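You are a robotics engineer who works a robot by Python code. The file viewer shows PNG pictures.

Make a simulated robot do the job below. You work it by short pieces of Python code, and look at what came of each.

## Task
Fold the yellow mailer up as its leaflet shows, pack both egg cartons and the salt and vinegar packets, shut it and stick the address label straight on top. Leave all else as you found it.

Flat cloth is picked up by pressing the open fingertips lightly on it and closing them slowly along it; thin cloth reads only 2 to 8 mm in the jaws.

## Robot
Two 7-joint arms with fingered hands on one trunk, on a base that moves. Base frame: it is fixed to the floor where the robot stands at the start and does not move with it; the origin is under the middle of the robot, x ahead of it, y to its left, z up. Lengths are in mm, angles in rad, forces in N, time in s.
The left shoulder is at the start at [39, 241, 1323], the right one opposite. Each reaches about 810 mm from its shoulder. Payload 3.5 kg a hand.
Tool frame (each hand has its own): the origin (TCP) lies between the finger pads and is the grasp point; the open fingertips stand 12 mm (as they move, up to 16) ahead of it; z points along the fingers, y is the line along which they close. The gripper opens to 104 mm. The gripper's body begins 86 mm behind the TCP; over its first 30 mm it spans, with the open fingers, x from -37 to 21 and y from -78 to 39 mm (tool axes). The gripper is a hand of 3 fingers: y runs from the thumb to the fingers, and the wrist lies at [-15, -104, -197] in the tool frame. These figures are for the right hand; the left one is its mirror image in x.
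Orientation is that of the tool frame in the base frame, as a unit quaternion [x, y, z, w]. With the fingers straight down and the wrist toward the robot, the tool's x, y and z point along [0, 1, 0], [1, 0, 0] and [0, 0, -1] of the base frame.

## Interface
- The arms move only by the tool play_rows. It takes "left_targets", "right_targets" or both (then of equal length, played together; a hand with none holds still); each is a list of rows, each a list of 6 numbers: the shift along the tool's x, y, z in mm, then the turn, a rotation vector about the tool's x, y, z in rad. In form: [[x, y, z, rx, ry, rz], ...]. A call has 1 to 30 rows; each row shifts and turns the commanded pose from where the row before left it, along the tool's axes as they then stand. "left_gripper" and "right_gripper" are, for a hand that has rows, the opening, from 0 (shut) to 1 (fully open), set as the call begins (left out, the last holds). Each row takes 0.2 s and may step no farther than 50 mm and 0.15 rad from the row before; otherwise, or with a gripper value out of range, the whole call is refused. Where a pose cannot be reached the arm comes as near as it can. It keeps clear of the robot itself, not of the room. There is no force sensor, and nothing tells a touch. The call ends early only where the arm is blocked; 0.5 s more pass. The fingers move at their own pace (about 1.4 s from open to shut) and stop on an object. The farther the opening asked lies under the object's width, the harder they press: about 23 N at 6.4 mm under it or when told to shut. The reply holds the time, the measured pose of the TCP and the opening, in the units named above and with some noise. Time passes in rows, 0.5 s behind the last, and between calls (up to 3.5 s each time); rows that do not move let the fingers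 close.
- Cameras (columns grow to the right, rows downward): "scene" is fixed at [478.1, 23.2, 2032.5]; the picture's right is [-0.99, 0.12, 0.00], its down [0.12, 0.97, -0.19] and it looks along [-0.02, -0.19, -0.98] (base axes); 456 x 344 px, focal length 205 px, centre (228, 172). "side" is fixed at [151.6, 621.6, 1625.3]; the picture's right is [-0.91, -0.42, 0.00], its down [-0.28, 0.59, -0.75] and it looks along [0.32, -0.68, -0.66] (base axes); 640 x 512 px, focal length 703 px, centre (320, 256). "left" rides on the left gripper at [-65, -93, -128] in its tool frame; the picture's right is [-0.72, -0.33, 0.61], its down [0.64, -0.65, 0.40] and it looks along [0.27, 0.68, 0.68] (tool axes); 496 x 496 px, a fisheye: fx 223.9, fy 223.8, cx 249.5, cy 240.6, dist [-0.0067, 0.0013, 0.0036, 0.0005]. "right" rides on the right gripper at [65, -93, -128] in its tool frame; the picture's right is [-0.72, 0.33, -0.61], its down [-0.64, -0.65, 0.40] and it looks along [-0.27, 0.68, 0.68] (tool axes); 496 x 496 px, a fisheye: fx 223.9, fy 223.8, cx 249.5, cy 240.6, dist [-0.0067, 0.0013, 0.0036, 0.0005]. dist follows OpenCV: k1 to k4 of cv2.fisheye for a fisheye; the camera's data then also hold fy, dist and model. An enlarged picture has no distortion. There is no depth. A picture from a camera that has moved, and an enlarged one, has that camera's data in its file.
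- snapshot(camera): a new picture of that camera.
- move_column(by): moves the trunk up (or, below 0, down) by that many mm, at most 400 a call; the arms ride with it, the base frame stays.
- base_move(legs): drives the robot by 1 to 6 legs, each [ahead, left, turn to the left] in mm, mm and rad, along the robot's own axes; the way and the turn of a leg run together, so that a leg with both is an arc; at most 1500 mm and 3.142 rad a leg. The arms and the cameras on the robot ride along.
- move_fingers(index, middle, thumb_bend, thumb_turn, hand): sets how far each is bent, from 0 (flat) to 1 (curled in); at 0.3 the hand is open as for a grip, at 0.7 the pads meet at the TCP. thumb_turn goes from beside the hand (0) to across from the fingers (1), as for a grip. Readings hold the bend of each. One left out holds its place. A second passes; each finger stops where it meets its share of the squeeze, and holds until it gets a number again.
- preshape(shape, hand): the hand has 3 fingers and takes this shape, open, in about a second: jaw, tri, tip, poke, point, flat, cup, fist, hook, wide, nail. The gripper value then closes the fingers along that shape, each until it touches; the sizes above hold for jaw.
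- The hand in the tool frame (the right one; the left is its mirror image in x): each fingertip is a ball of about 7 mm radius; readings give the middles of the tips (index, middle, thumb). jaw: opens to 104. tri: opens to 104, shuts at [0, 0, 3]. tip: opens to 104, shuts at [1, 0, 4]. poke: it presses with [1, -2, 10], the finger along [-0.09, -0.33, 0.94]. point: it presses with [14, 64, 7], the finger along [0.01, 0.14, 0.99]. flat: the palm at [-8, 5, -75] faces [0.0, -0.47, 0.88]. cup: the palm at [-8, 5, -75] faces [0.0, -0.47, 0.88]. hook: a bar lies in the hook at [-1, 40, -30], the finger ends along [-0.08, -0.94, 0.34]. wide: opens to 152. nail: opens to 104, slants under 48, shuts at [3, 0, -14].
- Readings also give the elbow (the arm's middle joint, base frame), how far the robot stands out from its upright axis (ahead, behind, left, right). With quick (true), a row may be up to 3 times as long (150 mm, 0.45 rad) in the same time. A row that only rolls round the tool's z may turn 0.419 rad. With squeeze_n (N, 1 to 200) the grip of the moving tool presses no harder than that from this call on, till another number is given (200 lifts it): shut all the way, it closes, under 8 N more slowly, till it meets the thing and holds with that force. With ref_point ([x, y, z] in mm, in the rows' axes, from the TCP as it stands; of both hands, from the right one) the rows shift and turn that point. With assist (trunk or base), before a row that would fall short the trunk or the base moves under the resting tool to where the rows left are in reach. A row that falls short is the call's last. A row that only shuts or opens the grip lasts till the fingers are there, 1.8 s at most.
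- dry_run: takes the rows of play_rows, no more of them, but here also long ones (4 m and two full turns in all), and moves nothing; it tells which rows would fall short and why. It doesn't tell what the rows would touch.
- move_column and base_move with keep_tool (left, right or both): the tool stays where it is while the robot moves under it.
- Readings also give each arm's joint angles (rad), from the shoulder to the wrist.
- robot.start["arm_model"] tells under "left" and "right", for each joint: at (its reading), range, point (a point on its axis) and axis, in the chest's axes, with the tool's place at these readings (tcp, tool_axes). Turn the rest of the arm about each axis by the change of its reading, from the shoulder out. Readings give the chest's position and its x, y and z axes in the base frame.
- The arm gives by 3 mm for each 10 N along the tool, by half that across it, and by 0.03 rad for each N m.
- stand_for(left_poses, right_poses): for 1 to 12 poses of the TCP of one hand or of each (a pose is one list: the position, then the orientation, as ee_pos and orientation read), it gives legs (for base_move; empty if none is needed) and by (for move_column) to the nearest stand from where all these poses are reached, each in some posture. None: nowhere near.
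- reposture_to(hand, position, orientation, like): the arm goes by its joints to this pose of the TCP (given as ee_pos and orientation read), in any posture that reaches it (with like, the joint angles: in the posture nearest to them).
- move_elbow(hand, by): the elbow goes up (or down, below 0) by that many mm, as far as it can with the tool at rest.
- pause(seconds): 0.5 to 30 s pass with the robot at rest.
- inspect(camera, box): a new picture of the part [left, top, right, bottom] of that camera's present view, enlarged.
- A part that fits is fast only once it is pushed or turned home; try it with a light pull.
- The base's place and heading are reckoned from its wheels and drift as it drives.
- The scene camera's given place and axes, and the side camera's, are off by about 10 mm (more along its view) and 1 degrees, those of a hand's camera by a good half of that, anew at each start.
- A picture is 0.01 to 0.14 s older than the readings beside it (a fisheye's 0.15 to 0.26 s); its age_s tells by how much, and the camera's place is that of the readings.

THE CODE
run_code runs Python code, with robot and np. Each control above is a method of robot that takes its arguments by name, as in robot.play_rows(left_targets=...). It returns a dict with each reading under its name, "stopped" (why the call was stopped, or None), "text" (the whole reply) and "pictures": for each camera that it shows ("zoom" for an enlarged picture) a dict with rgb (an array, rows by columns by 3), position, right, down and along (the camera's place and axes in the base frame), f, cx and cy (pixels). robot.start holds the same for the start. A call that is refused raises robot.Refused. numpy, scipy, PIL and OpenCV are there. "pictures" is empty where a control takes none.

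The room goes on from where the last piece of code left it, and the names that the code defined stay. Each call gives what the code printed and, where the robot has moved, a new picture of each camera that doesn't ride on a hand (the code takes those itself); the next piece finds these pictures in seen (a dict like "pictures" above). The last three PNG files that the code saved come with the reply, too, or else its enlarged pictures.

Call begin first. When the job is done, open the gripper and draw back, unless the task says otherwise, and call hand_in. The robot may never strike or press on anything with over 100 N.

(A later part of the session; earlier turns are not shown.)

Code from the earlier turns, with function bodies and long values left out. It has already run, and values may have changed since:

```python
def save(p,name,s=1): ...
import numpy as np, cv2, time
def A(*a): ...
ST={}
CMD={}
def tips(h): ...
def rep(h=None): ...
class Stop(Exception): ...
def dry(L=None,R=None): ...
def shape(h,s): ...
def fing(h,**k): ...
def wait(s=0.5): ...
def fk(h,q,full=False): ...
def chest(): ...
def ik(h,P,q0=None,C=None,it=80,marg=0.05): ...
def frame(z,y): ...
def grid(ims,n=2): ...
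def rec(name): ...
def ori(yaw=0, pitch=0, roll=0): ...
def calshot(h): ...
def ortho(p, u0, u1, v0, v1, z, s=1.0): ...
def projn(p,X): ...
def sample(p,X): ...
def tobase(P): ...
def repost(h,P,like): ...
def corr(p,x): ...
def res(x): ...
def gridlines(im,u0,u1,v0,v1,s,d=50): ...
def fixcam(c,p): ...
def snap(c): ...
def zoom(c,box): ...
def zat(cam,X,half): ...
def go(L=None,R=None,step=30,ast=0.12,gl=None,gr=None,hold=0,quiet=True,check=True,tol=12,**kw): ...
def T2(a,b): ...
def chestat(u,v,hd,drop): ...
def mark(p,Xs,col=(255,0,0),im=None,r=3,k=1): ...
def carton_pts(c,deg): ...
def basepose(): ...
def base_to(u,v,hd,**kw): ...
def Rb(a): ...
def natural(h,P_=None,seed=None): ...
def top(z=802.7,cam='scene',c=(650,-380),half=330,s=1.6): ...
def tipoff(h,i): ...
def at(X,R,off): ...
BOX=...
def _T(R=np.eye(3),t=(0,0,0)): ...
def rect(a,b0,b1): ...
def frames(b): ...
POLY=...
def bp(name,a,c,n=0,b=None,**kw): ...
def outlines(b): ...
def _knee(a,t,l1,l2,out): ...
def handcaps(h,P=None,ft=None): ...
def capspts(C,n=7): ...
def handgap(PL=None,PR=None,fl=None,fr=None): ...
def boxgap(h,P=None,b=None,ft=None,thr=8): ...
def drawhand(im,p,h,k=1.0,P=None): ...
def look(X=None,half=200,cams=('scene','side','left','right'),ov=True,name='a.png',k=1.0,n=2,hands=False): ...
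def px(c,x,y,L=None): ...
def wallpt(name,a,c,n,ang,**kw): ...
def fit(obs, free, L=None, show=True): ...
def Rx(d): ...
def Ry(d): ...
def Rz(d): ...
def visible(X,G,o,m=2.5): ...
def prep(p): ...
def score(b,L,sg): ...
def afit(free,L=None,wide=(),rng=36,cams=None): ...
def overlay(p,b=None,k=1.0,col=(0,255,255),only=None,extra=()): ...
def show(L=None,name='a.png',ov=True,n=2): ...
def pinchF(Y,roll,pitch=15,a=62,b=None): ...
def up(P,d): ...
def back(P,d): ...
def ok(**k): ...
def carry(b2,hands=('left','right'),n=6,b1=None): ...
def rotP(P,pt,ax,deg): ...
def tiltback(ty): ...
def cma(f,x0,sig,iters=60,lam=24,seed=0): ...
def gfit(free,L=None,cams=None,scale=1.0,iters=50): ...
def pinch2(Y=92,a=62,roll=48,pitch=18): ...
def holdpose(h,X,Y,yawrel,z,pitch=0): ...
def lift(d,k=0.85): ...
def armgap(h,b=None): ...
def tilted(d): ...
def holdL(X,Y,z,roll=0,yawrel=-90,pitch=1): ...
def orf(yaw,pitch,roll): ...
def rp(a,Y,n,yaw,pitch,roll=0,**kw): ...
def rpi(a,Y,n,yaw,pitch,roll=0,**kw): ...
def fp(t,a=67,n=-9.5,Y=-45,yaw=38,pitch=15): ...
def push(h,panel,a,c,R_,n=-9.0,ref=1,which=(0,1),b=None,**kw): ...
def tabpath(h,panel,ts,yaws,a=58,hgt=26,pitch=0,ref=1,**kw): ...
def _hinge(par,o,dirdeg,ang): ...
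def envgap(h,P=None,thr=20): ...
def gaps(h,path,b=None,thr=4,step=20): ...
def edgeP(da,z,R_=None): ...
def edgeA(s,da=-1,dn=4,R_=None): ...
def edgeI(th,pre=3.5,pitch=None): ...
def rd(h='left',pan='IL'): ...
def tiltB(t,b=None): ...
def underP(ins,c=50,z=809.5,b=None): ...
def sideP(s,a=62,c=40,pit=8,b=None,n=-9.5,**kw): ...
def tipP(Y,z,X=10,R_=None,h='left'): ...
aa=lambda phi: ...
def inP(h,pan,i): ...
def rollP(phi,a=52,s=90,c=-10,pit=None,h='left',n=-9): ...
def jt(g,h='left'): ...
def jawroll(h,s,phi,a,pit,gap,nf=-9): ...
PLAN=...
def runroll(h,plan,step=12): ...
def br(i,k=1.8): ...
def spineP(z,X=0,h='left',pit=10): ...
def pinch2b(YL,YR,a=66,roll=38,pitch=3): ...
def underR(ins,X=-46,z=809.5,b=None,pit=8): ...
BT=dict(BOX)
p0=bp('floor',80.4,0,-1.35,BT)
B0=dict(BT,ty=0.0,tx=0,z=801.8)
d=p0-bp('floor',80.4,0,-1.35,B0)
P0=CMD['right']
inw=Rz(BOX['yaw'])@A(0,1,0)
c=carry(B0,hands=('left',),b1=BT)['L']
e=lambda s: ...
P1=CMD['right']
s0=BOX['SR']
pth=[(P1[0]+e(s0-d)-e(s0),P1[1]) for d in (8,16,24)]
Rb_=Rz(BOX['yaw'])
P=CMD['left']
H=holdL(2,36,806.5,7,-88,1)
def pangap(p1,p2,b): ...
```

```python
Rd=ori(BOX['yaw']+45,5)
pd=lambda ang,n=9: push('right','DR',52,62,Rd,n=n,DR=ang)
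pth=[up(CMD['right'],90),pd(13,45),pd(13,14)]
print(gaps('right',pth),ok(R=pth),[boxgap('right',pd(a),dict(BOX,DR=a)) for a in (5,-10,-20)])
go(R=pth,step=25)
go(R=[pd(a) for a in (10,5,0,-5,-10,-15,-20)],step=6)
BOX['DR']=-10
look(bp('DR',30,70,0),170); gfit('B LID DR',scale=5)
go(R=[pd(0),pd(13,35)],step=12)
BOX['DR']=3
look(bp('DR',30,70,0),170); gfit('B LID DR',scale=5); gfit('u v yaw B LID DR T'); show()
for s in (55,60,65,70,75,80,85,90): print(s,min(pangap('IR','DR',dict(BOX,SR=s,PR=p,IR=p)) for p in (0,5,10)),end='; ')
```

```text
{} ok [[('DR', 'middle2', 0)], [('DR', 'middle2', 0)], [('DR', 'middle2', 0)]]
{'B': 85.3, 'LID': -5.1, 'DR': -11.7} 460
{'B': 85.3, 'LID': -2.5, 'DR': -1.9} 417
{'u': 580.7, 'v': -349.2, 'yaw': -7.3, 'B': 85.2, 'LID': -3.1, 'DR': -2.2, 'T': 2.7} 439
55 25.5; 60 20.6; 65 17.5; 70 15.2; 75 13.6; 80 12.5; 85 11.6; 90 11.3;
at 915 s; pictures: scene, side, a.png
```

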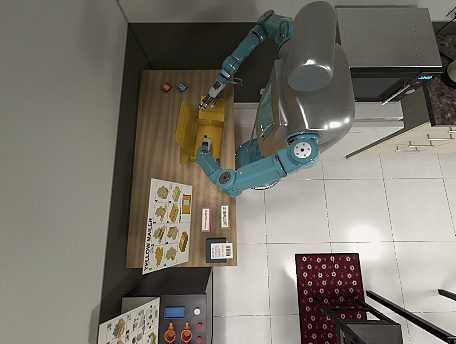

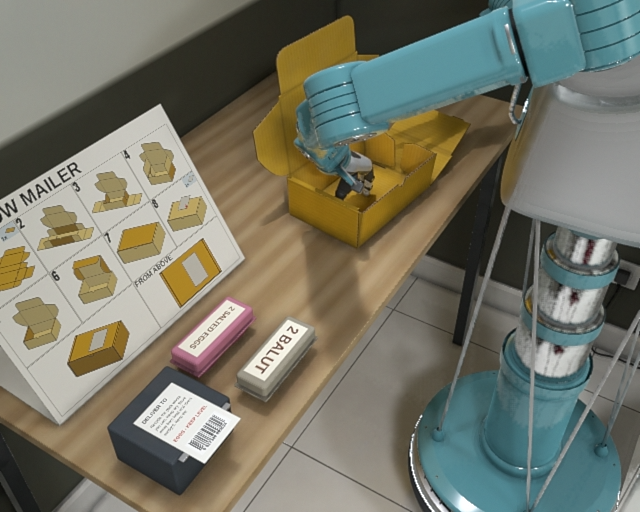

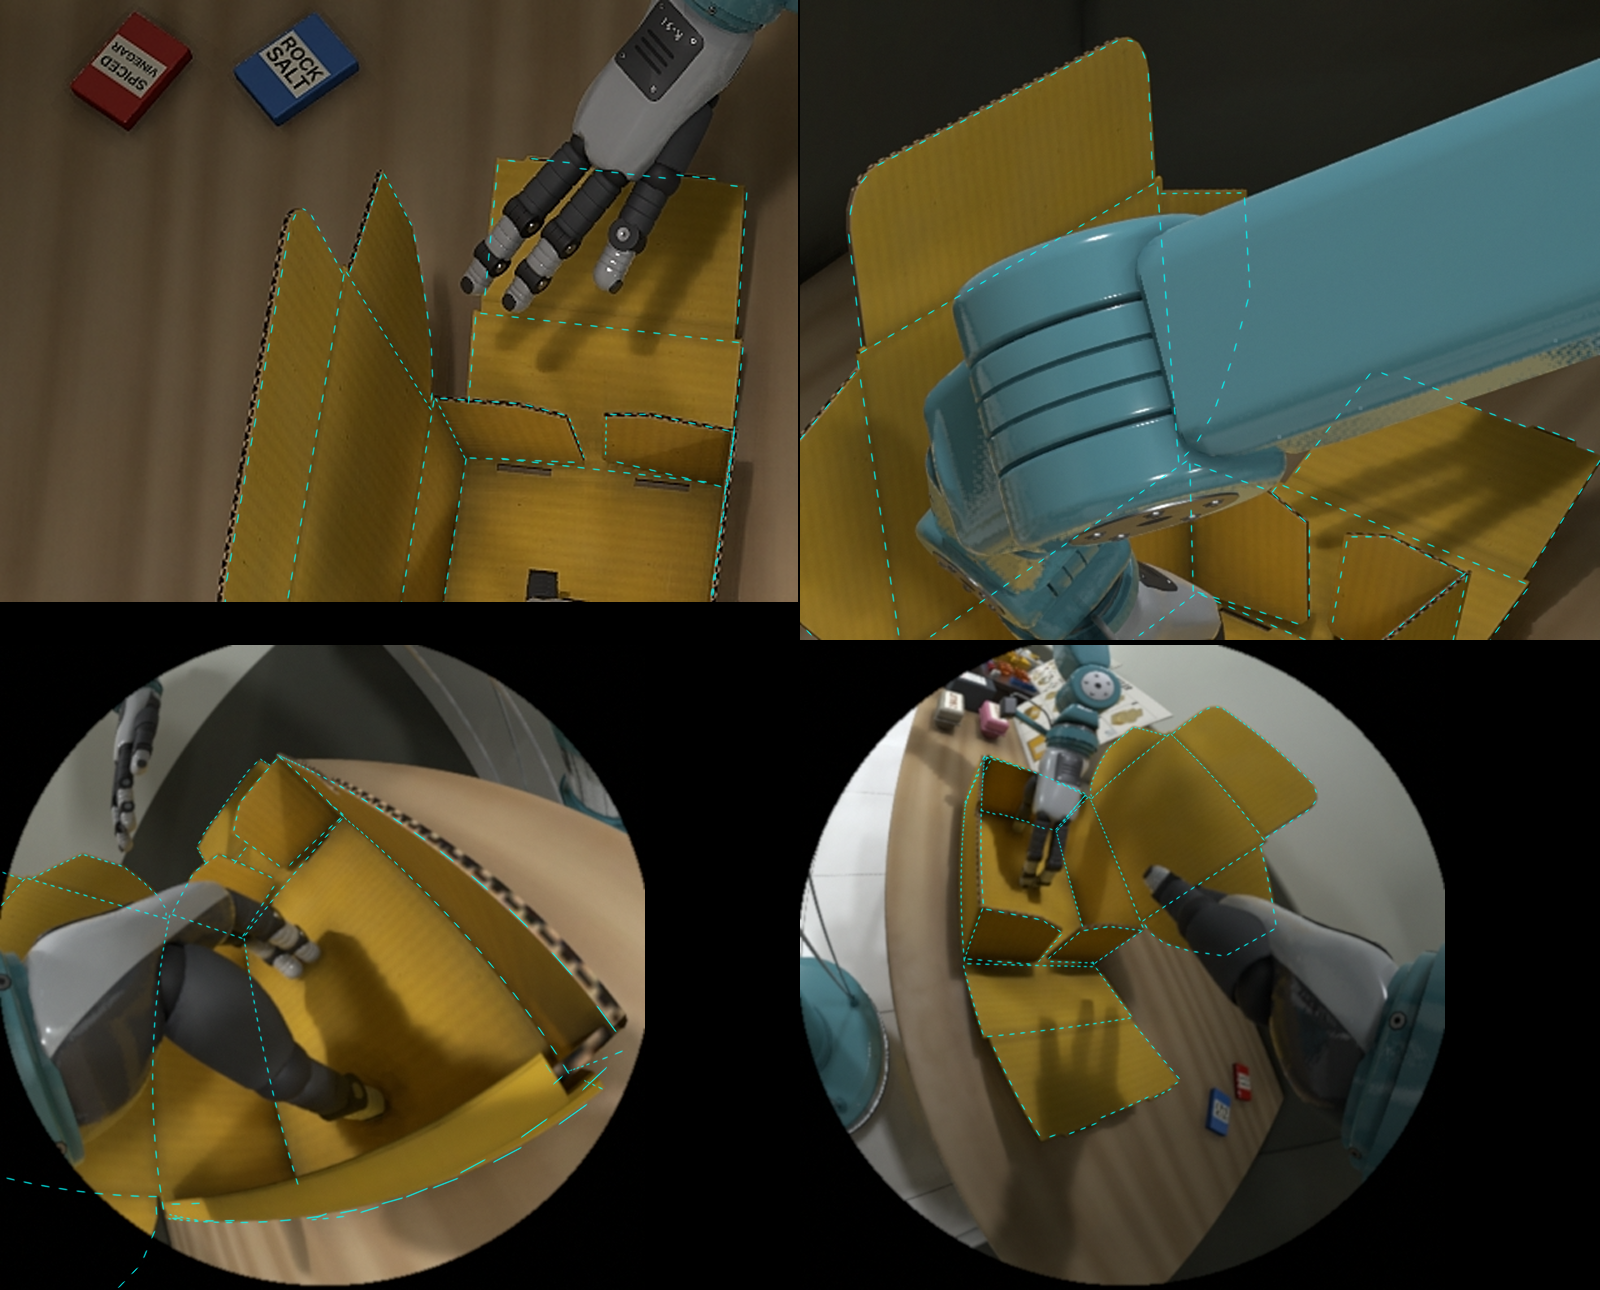

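```python
Rf=ori(BOX['yaw']+90,8)
tR=lambda d,z: tipP(-124.5-d,z,X=10,R_=Rf,h='right')
print(bp('SR',74,10,0),bp('floor',10,-200))
p0=[tR(185,930)]
p1=[tR(192,862),tR(175,842),tR(108,812)]
print(gaps('right',p0+p1),ok(R=p0+p1))
go(R=p0+p1[:1],step=25); rep('right')
go(R=p1[1:],step=15)
p2=[tR(92,818)]+[push('right','SR',a,10,Rf,n=-9,SR=s) for a,s in ((80,32),(76,38),(74,45),(73,52),(72,60),(72,68),(72,75),(72,82),(72,88))]
go(R=p2,step=10)
BOX.update(SR=89,PR=0,IR=0)
look(bp('SR',60,0,0),190); gfit('u v yaw F B SR'); show()
for phi in (90,130,170,200,215):
    P,b=rollP(phi,h='right'); print(phi,ok(R=P),boxgap('right',P,b),'L:',boxgap('left',CMD['left'],b,thr=9),handgap(CMD['left'],P))
```

```text
[ 566.12 -541.73  830.24] [ 565.21 -548.85  801.8 ]
{} ok
right tcp [ 526.8 -767.2  829.4] err [-0.4 -2.6  1.9] [-0.3 -0.4 -0.4] w 0.0 bend [0.0, 0.0, 0.32, 0.0] q [ 0.46  0.94 -0.81  0.93  2.09 -1.2  -2.  ] elb [ 301. -834. 1168.]
{'u': 580.6, 'v': -349.2, 'yaw': -7.1, 'F': 85.9, 'B': 85.2, 'SR': 87.3} 439
90 ok [('IR', 'middle2', 0)] L: [('floor', 'index2', -9), ('table', 'index2', -6)] (122, 'middle1', 'middle2')
130 ok [('IR', 'middle2', 0)] L: [('floor', 'index2', -9), ('table', 'index2', -6)] (88, 'middle1', 'middle2')
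170 ok [('IR', 'middle2', 0)] L: [('floor', 'index2', -9), ('table', 'index2', -6)] (48, 'middle1', 'middle2')
200 ok [('IR', 'middle2', 0)] L: [('floor', 'index2', -9), ('IR', 'middle1', 4), ('table', 'index2', -6)] (27, 'middle1', 'middle2')
215 ok [('IR', 'middle2', 0)] L: [('floor', 'index2', -9), ('table', 'index2', -6)] (25, 'middle1', 'middle2')
at 923 s; pictures: scene, side, a.png
```

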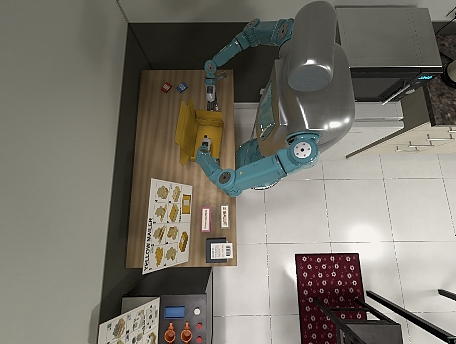

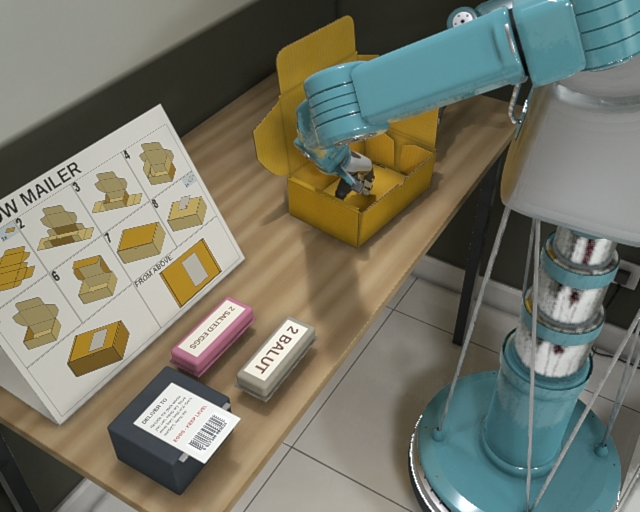

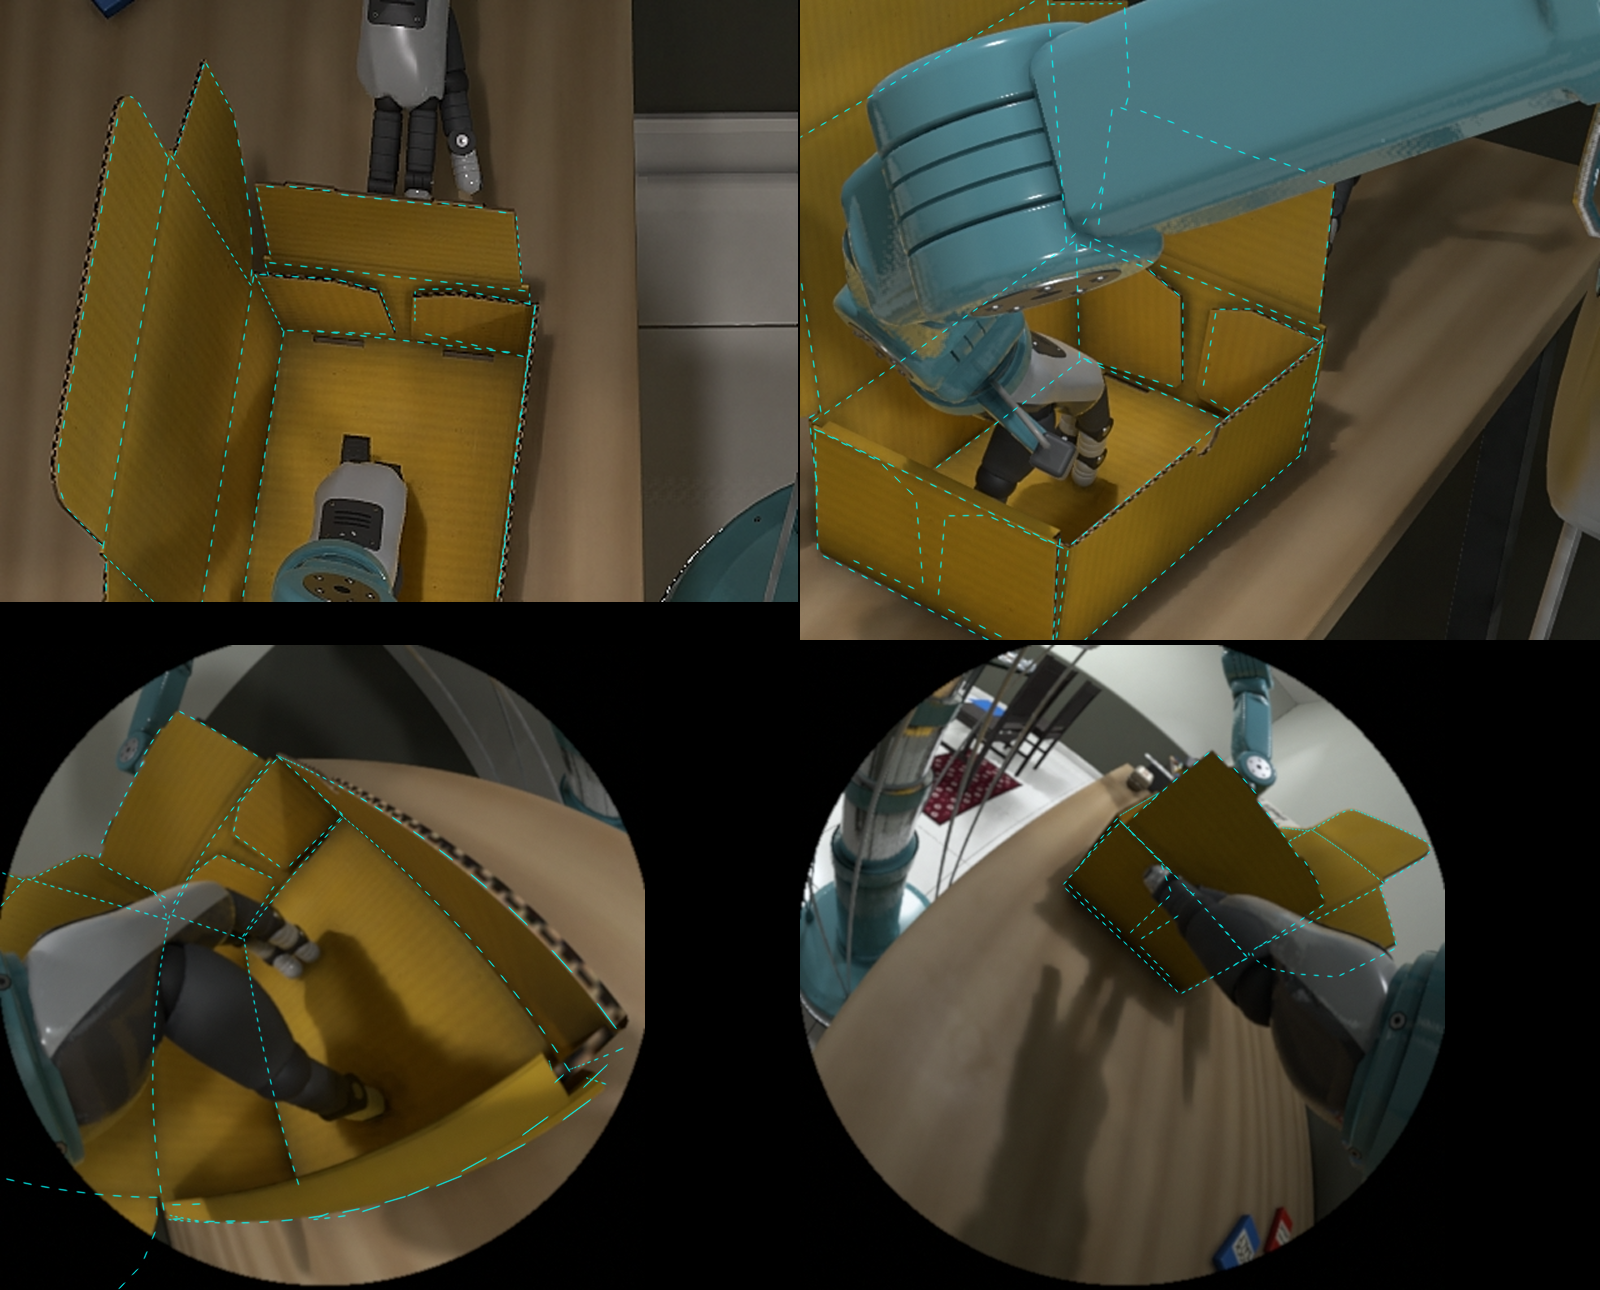

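```python
go(R=[push('right','SR',72,10,Rf,n=n,SR=s) for s,n in ((78,-9),(68,-9),(62,-16))],step=10)
go(L=up(CMD['left'],14),step=7)
H=holdL(2,43,806.5,7,-88,1)
go(L=up(H,14),gl=0.72,hold=4); go(L=H,step=5)
BOX['SR']=65
look(bp('SR',60,0,0),190); gfit('u v yaw SR',scale=4)
print(boxgap('left',CMD['left'],rollP(200,h='right')[1],thr=20))
p=[push('right','SR',72,10,Rf,n=-9,SR=s) for s in (70,78,85)]
p+=[push('right','SR',a,10,Rf,n=-10,SR=84,PR=0,IR=0) for a in (80,110,148)]
p+=[rollP(phi,a=aa(phi),h='right')[0] for phi in range(90,181,10)]
go(R=p,step=12)
BOX.update(SR=90,PR=61,IR=20)
look(bp('SR',70,0,0),150); gfit('SR IR',scale=6); show(); print([inP('right','IR',i) for i in range(3)])
```

```text
{'u': 581.3, 'v': -348.0, 'yaw': -7.1, 'SR': 52.4} 413
[('floor', 'thumb', -9), ('FL', 'thenar', 14), ('BL', 'thenar', 19), ('SL', 'thenar', 12), ('PL', 'thenar', 17), ('IL', 'thenar', 5), ('IR', 'middle1', 11), ('table', 'thumb', -6)]
{'SR': 88.7, 'IR': 22.1} 402
[array([ 45.4, -12. , -13.2]), array([53.3, 11.1, -5.3]), array([ 10.5, -40.5, -43. ])]
at 933 s; pictures: scene, side, a.png
```

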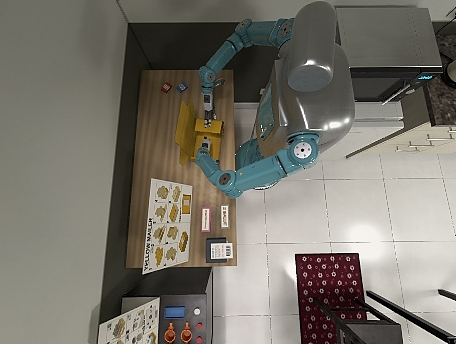

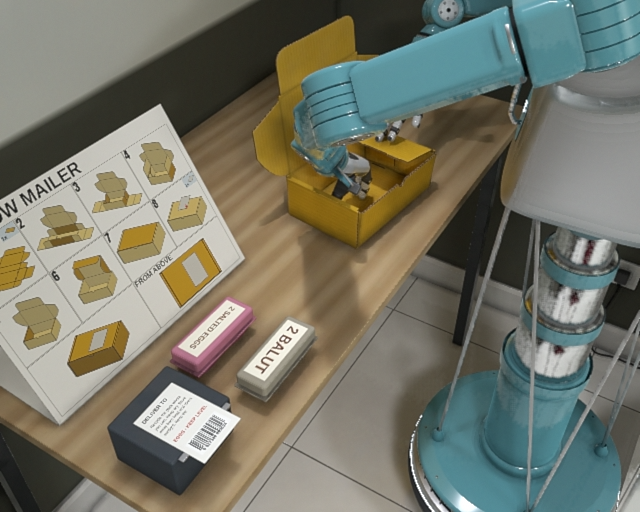

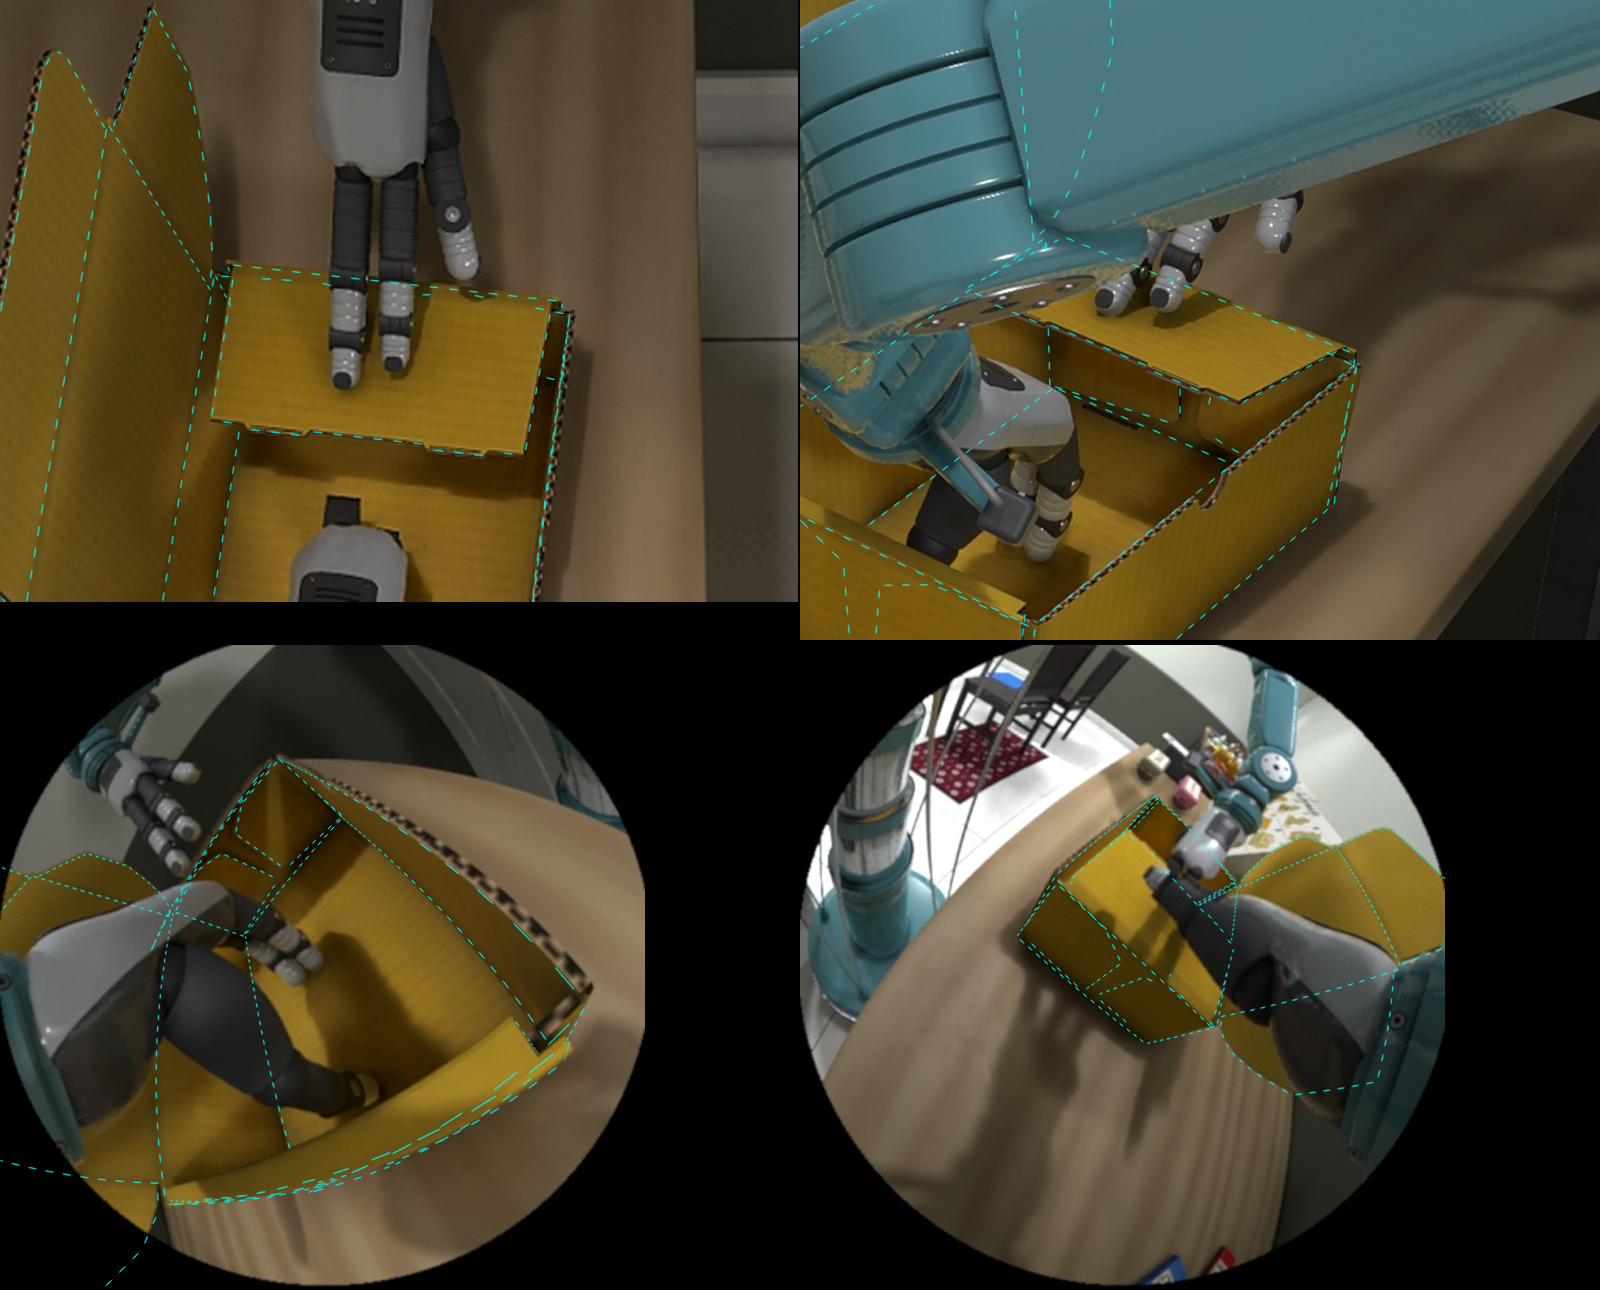

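```python
a0=inP('right','IR',1)[0]
go(R=[rollP(phi,a=a0-(phi-170)*0.08,h='right')[0] for phi in (185,195,205,215)],step=8)
p=[rollP(phi,a=a0-3,h='right')[0] for phi in (205,190,175,160)]
P=p[-1]; out=Rz(BOX['yaw'])@A(0,-1,0)
p+=[(P[0]+out*25+A(0,0,25),P[1]),(P[0]+out*65+A(0,0,50),P[1]),(P[0]+out*100+A(0,0,95),P[1])]
go(R=p,step=12); rep('right')
BOX.update(SR=63,PR=36,IR=37)
look(bp('SR',70,0,0),170); gfit('SR IR',scale=8); gfit('u v yaw F B SR IR'); show()
shape('right','jaw'); go(R=CMD['right'],gr=1.0,hold=5); print(ST['right_fingertips'])
```

```text
right tcp [ 546.1 -627.3  977.8] err [-0.5 -0.9  0.5] [-0.1 -0.3 -0.1] w 95.9 bend [0.01, 0.01, 0.32, 0.0] q [ 0.67  1.15 -0.94  1.78  1.83 -0.99 -1.14] elb [ 305. -870. 1228.]
{'SR': 65.8, 'IR': 29.4} 416
{'u': 581.6, 'v': -348.1, 'yaw': -7.2, 'F': 86.0, 'B': 85.7, 'SR': 66.0, 'IR': 28.9} 442
[[5.9, 58.7, 3.0], [-10.7, 59.0, 4.4], [0.0, -60.3, 1.4]]
at 940 s; pictures: scene, side, a.png
```

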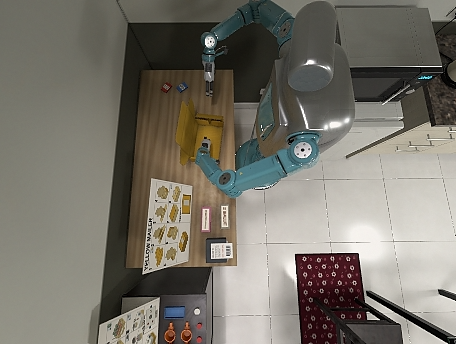

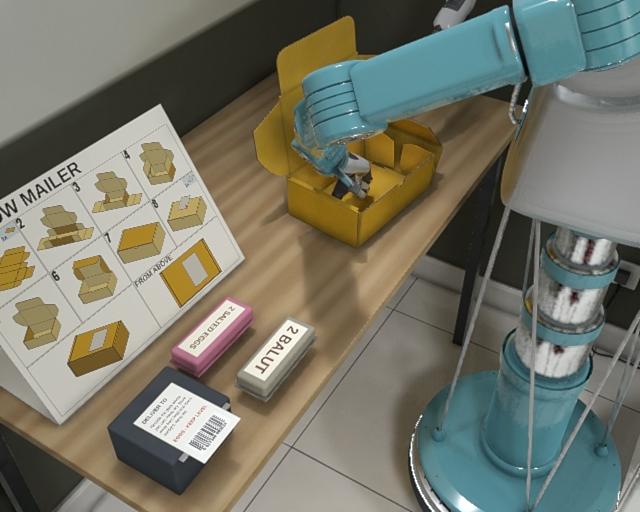

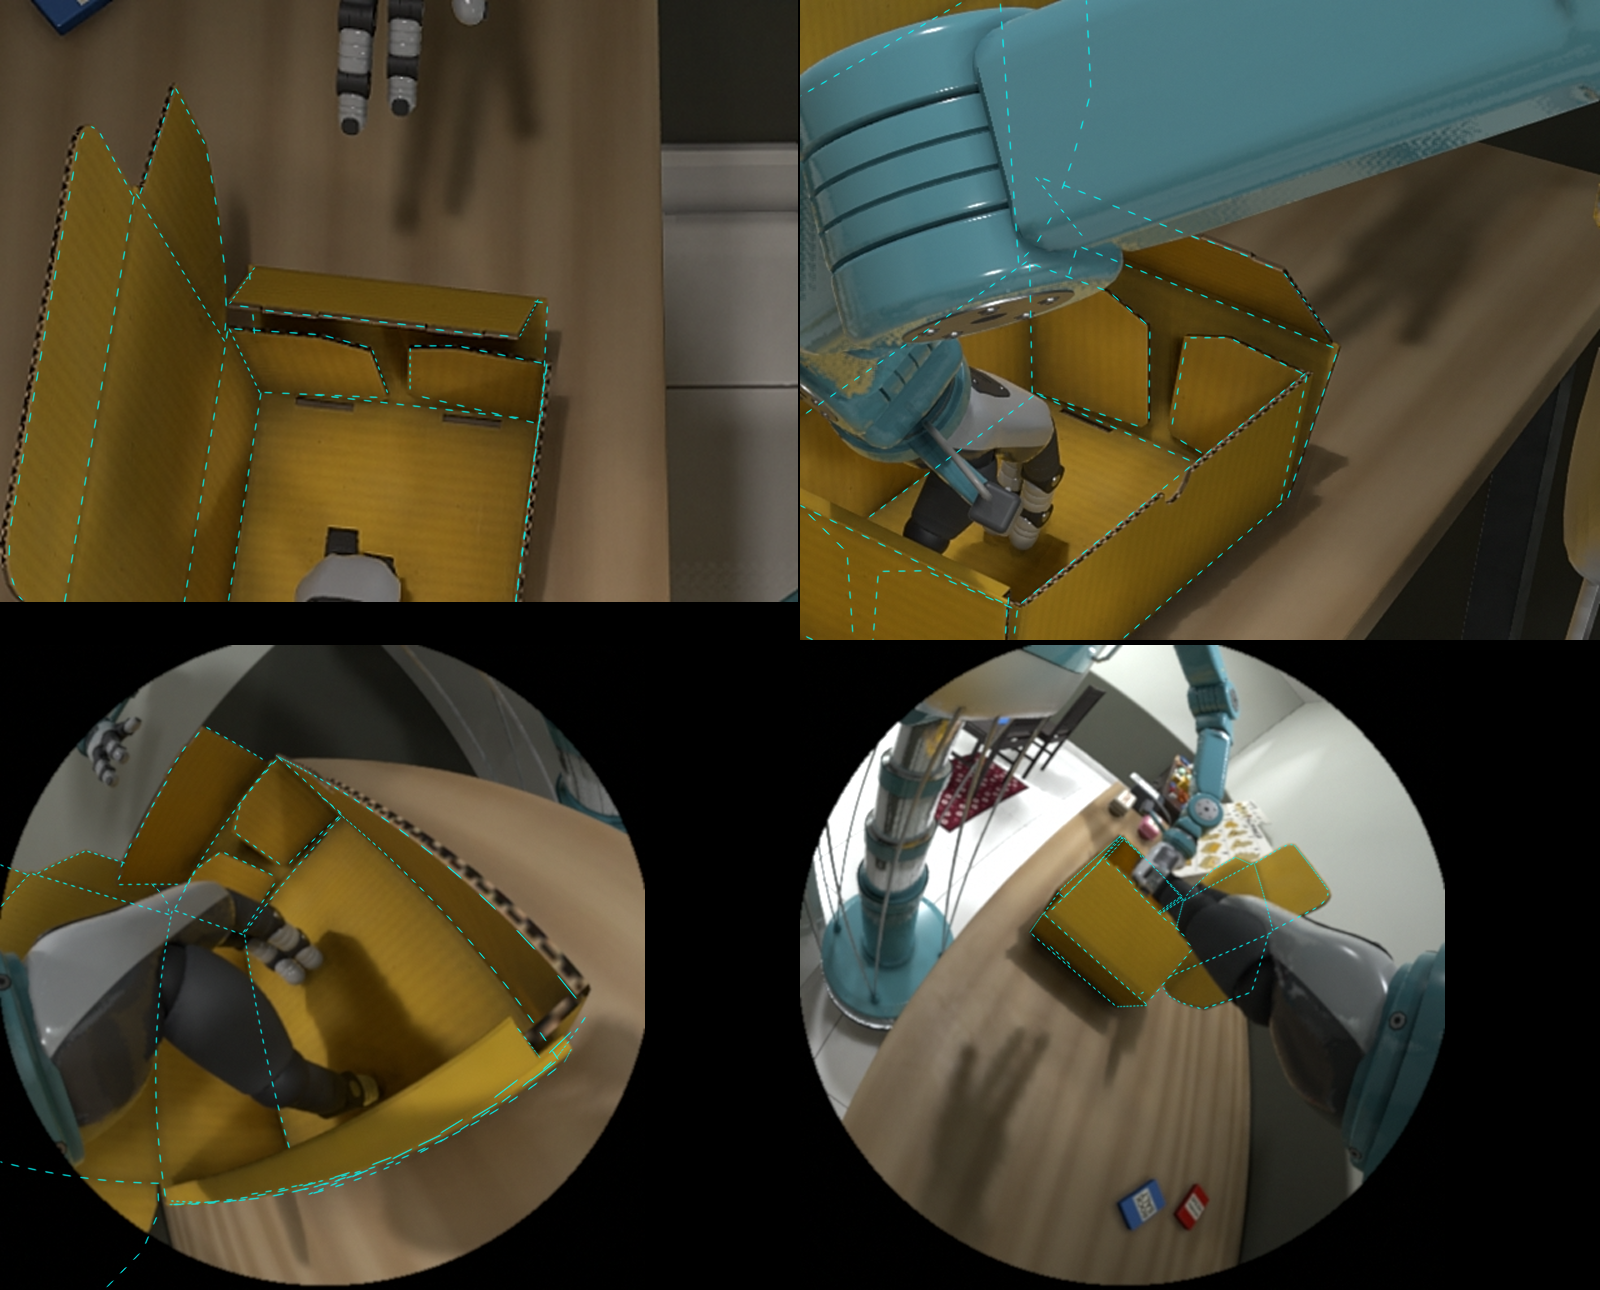

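```python
PLANR=[(66,131,68,30,99,-25),(66,131,68,30,99,-9),(73,141,68,30,99,-9),(80,152,68,30,99,-9)]+PLAN[3:11]
for k in PLANR:
    P,g,b=jawroll('right',*k); ft=jt(max(g,0.1),'right')
    print(k[:2],round(g,2),ok(R=P),[x for x in boxgap('right',P,b,ft,thr=3) if x[2]<0 or x[0] not in('IR','SR','FR','BR')],handgap(CMD['left'],P,None,ft)[0],end=' | ')
P,g,b=jawroll('right',*PLANR[0]); pth=[(P[0]+out*45+A(0,0,30),P[1]),P]; print(gaps('right',pth))
go(R=pth,step=25); rep('right')
b=runroll('right',PLANR[1:]); BOX.update(b); rep('right')
ims=[br(zat('left',bp('floor',-42,-110,3),40)['rgb'],1.5),zat('side',bp('floor',0,-110,40),110)['rgb'],zat('scene',bp('floor',0,-110,40),110)['rgb']]
save(grid(ims,2),'a.png',1.3)
```

```text
(66, 131) 0.99 ok [] 131 | (66, 131) 0.99 ok [('IR', 'middle2', -1)] 115 | (73, 141) 0.99 ok [('IR', 'middle2', -1)] 98 | (80, 152) 0.99 ok [('IR', 'middle2', -1)] 78 | (88, 165) 0.9 ok [] 55 | (90, 178) 0.81 ok [('IR', 'index2', -1)] 41 | (90, 190) 0.72 ok [('IR', 'index2', -1)] 32 | (90, 202) 0.65 ok [] 26 | (90, 214) 0.56 ok [] 27 | (90, 226) 0.48 ok [] 30 | (90, 238) 0.38 ok [('IR', 'index2', -1)] 31 | (90, 248) 0.3 ok [('IR', 'index2', -1)] 29 | {}
right tcp [ 560.6 -531.6  926.7] err [ 2.  -1.7  0.1] [-0.2  0.  -0. ] w 99.6 bend [0.31, 0.3, 0.32, 0.97] q [ 0.48  0.85 -0.85  1.47  2.22 -0.92 -1.66] elb [ 309. -819. 1144.]
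(66, 131) 0.99 w  [array([-122.,  142.]), array([-121.,  141.]), array([-226.,   84.])]
(73, 141) 0.99 w  [array([-102.,  137.]), array([-101.,  137.]), array([-206.,   80.])]
(80, 152) 0.99 w  [array([-82., 128.]), array([-81., 127.]), array([-186.,   70.])]
(88, 165) 0.9 w  [array([-59., 118.]), array([-62., 115.]), array([-157.,   62.])]
(90, 178) 0.81 w  [array([-57., 100.]), array([-56., 101.]), array([-143.,   54.])]
(90, 190) 0.72 w  [array([-61.,  83.]), array([-59.,  85.]), array([-130.,   52.])]
(90, 202) 0.65 w  [array([-63.,  72.]), array([-60.,  75.]), array([-133.,   47.])]
(90, 214) 0.56 w  [array([-65.,  61.]), array([-65.,  61.]), array([-133.,   43.])]
(90, 226) 0.48 w  [array([-72.,  50.]), array([-71.,  50.]), array([-131.,   40.])]
(90, 238) 0.38 w  [array([-84.,  43.]), array([-82.,  42.]), array([-132.,   39.])]
(90, 248) 0.3 w  [array([-95.,  37.]), array([-95.,  39.]), array([-130.,   38.])]
right tcp [ 570.  -463.1  841.7] err [ 2.3 -4.8  0.9] [-0.2 -0.1 -0.1] w 30.0 bend [0.61, 0.6, 0.61, 1.0] q [ 0.81  0.62 -1.38  1.42  1.54 -0.68 -0.95] elb [ 387. -754. 1148.]
at 952 s; pictures: scene, side, a.png
```

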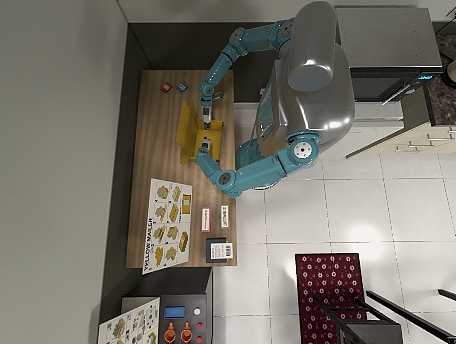

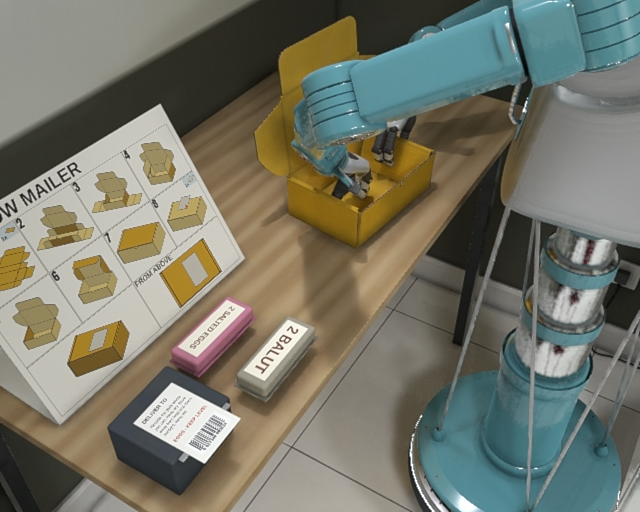

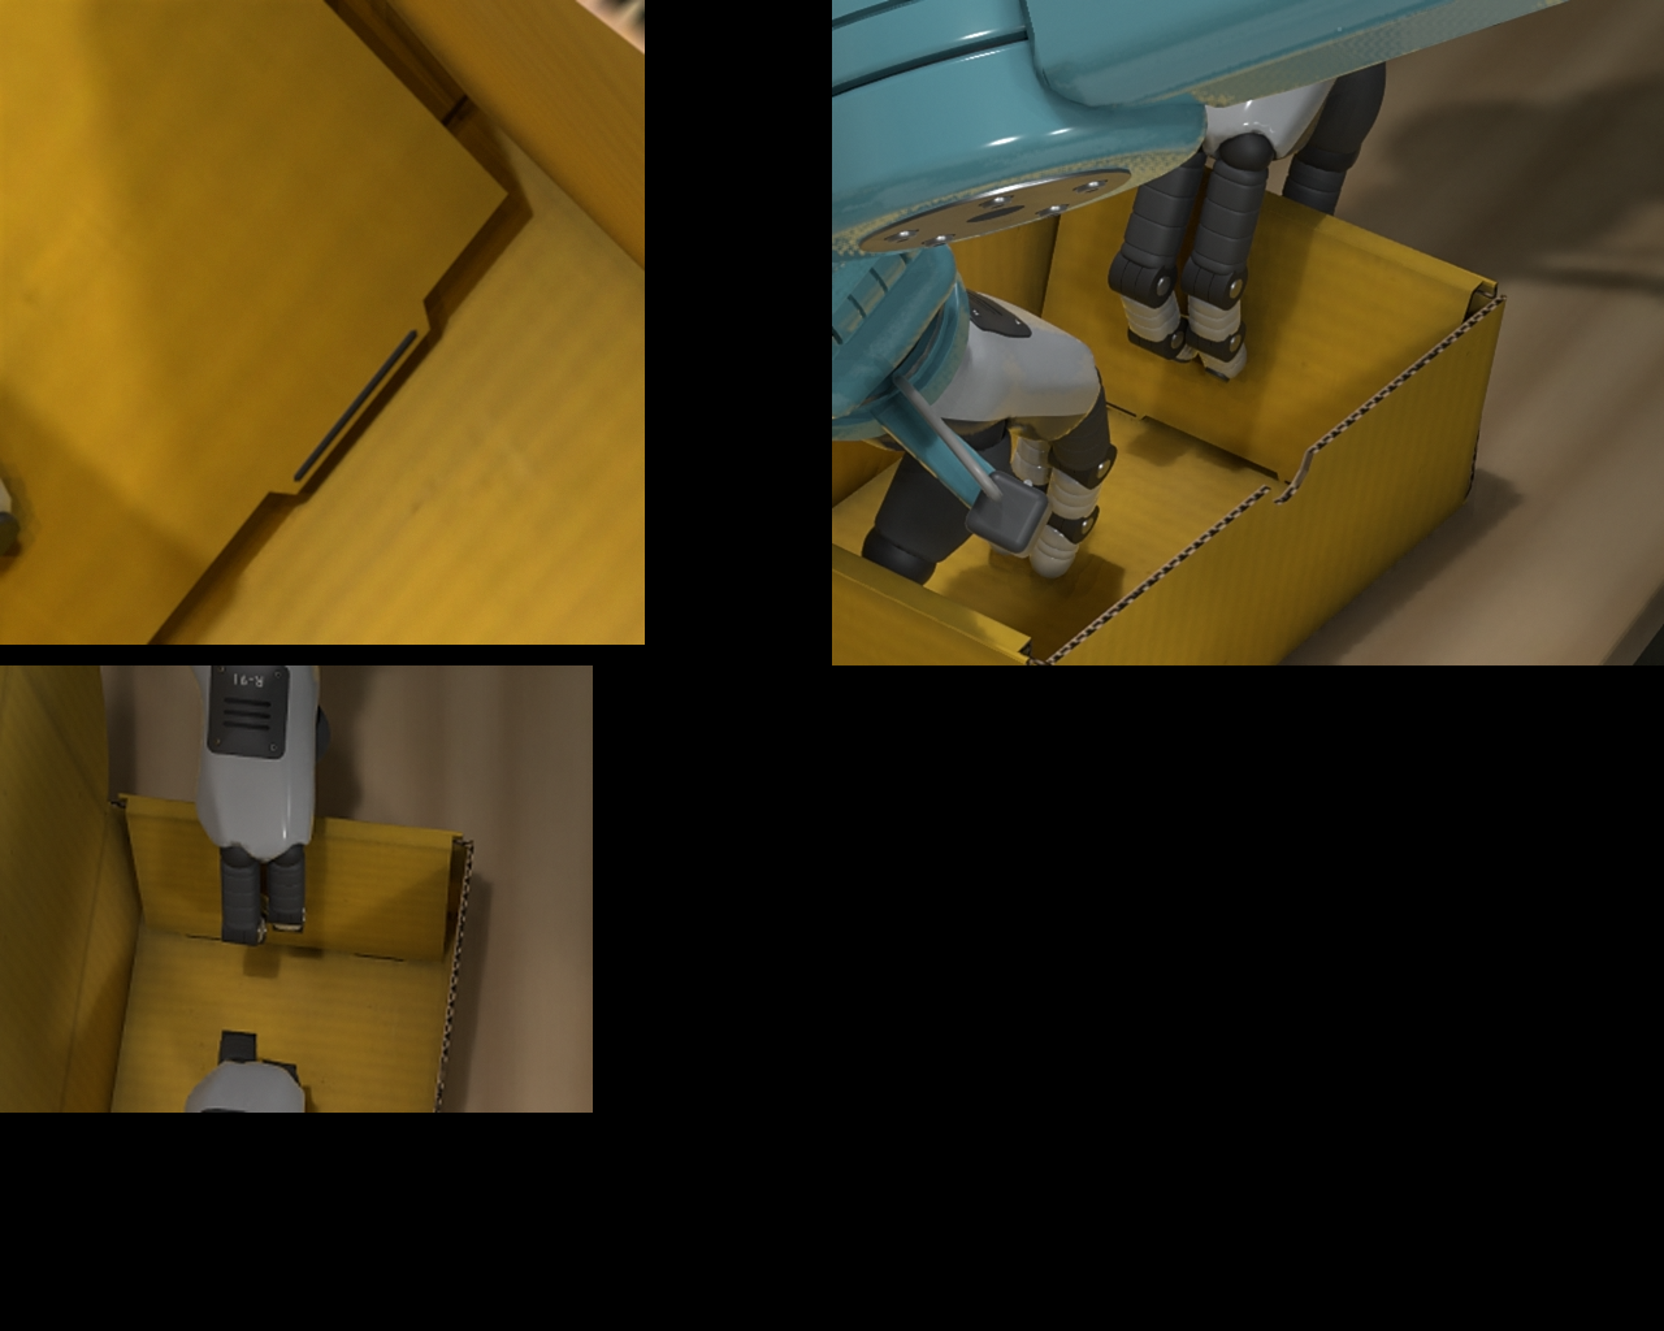

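```python
def wallP(Y,z,h='right'):
    sg=1 if h=='left' else -1; p=bp('floor',0,Y*sg); return (A(p[0],p[1],z),ori(BOX['yaw']-90*sg,0))
ims=[]
for Y,z,g in ((117,841.5,0.22),(120,842,0.14),(121.5,843,0.0)):
    go(R=wallP(Y,z),gr=g,step=4,hold=3,squeeze_n=20); rep('right')
ims.append(br(zat('left',bp('floor',-42,-116,3),28)['rgb'],1.5))
k=0
while np.linalg.norm(tips('right')[0]-tips('right')[2])>25 and k<3:
    go(R=up(CMD['right'],2),hold=3); rep('right'); k+=1
ims.append(br(zat('left',bp('floor',-42,-116,3),28)['rgb'],1.5))
save(grid(ims,2),'a.png',1.3)
```

```text
right tcp [ 569.5 -464.4  842.8] err [ 2.5 -0.2  1.3] [-0.  -0.3  0.1] w 25.1 bend [0.6, 0.6, 0.62, 1.0] q [ 0.84  0.61 -1.4   1.44  1.48 -0.7  -0.86] elb [ 392. -755. 1152.]
right tcp [ 569.2 -465.1  842.7] err [2.7 2.1 0.7] [ 0.3 -0.5  0. ] w 22.2 bend [0.61, 0.61, 0.63, 1.0] q [ 0.84  0.62 -1.4   1.44  1.48 -0.7  -0.87] elb [ 393. -756. 1154.]
right tcp [ 568.  -468.3  843. ] err [1.6 0.3 0. ] [ 0.1 -0.3  0. ] w 21.6 bend [0.61, 0.61, 0.63, 1.0] q [ 0.84  0.63 -1.4   1.45  1.48 -0.7  -0.87] elb [ 393. -758. 1153.]
right tcp [ 568.1 -469.4  844. ] err [ 1.7 -0.8 -1. ] [-0.  -0.3  0. ] w 20.4 bend [0.62, 0.62, 0.64, 1.0] q [ 0.84  0.63 -1.4   1.46  1.48 -0.7  -0.86] elb [ 390. -759. 1154.]
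right tcp [ 567.9 -470.1  844.1] err [ 1.5 -1.5 -2.9] [-0.  -0.3  0. ] w 20.2 bend [0.62, 0.62, 0.64, 1.0] q [ 0.84  0.63 -1.4   1.46  1.47 -0.71 -0.86] elb [ 393. -759. 1153.]
right tcp [ 567.6 -469.6  846. ] err [ 1.3 -0.9 -3. ] [-0.3 -0.1  0.1] w 17.7 bend [0.64, 0.65, 0.65, 1.0] q [ 0.84  0.64 -1.4   1.46  1.47 -0.71 -0.85] elb [ 393. -757. 1155.]
at 959 s; pictures: scene, side, a.png
```

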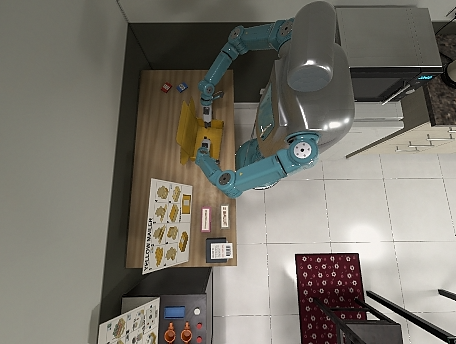

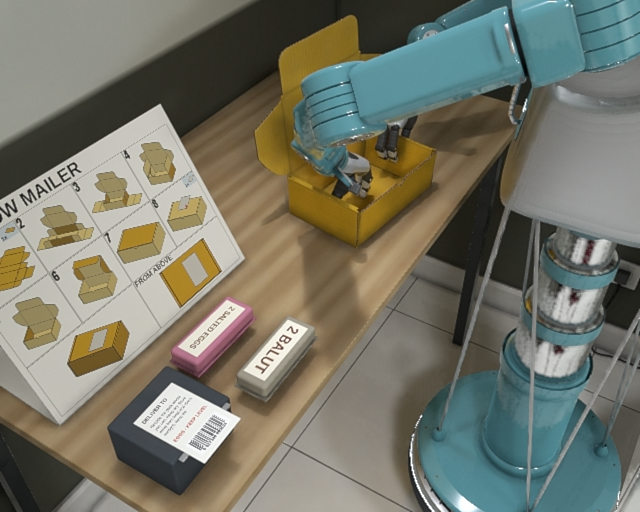

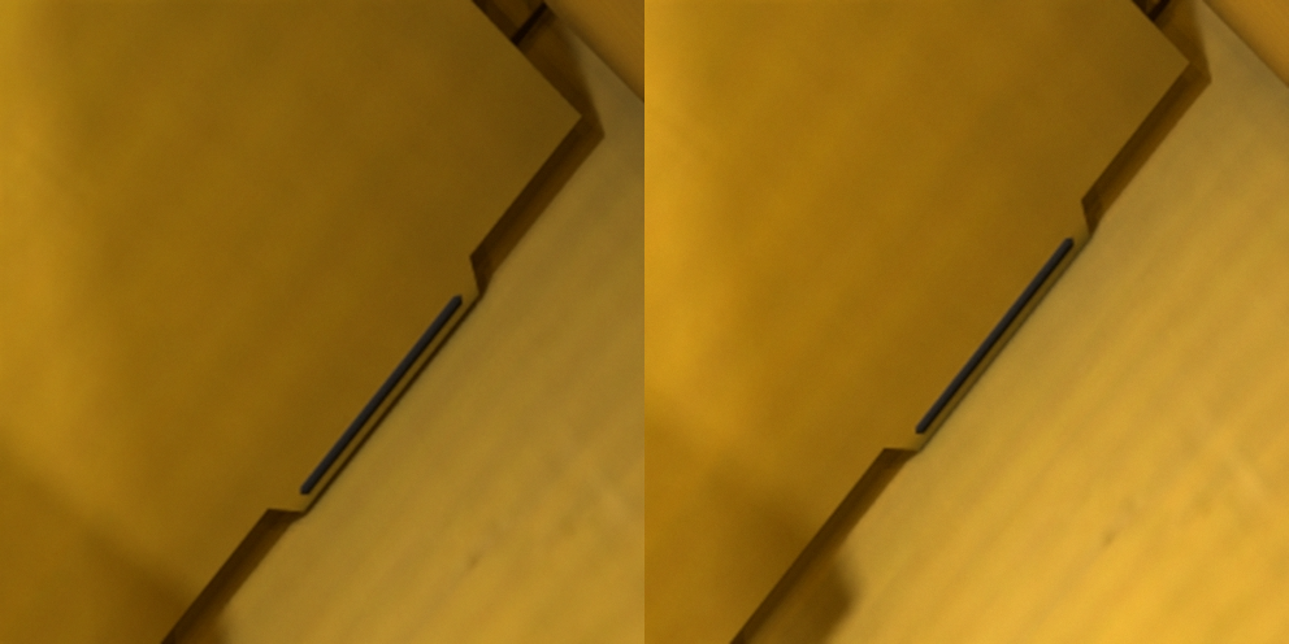

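```python
rep('right'); print([(np.linalg.inv(frames(BOX)['floor'])@np.r_[t,1])[:3].round(0) for t in tips('right')])
look(bp('floor',0,-115,45),100,ov=False)
```

```text
right tcp [ 567.6 -469.6  846. ] err [ 1.3 -0.9 -3. ] [-0.3 -0.1  0.1] w 17.7 bend [0.64, 0.65, 0.65, 1.0] q [ 0.84  0.64 -1.4   1.46  1.47 -0.71 -0.85] elb [ 393. -757. 1155.]
[array([  -5., -108.,   41.]), array([  12., -106.,   41.]), array([   1., -132.,   42.])]
at 961 s; pictures: a.png
```

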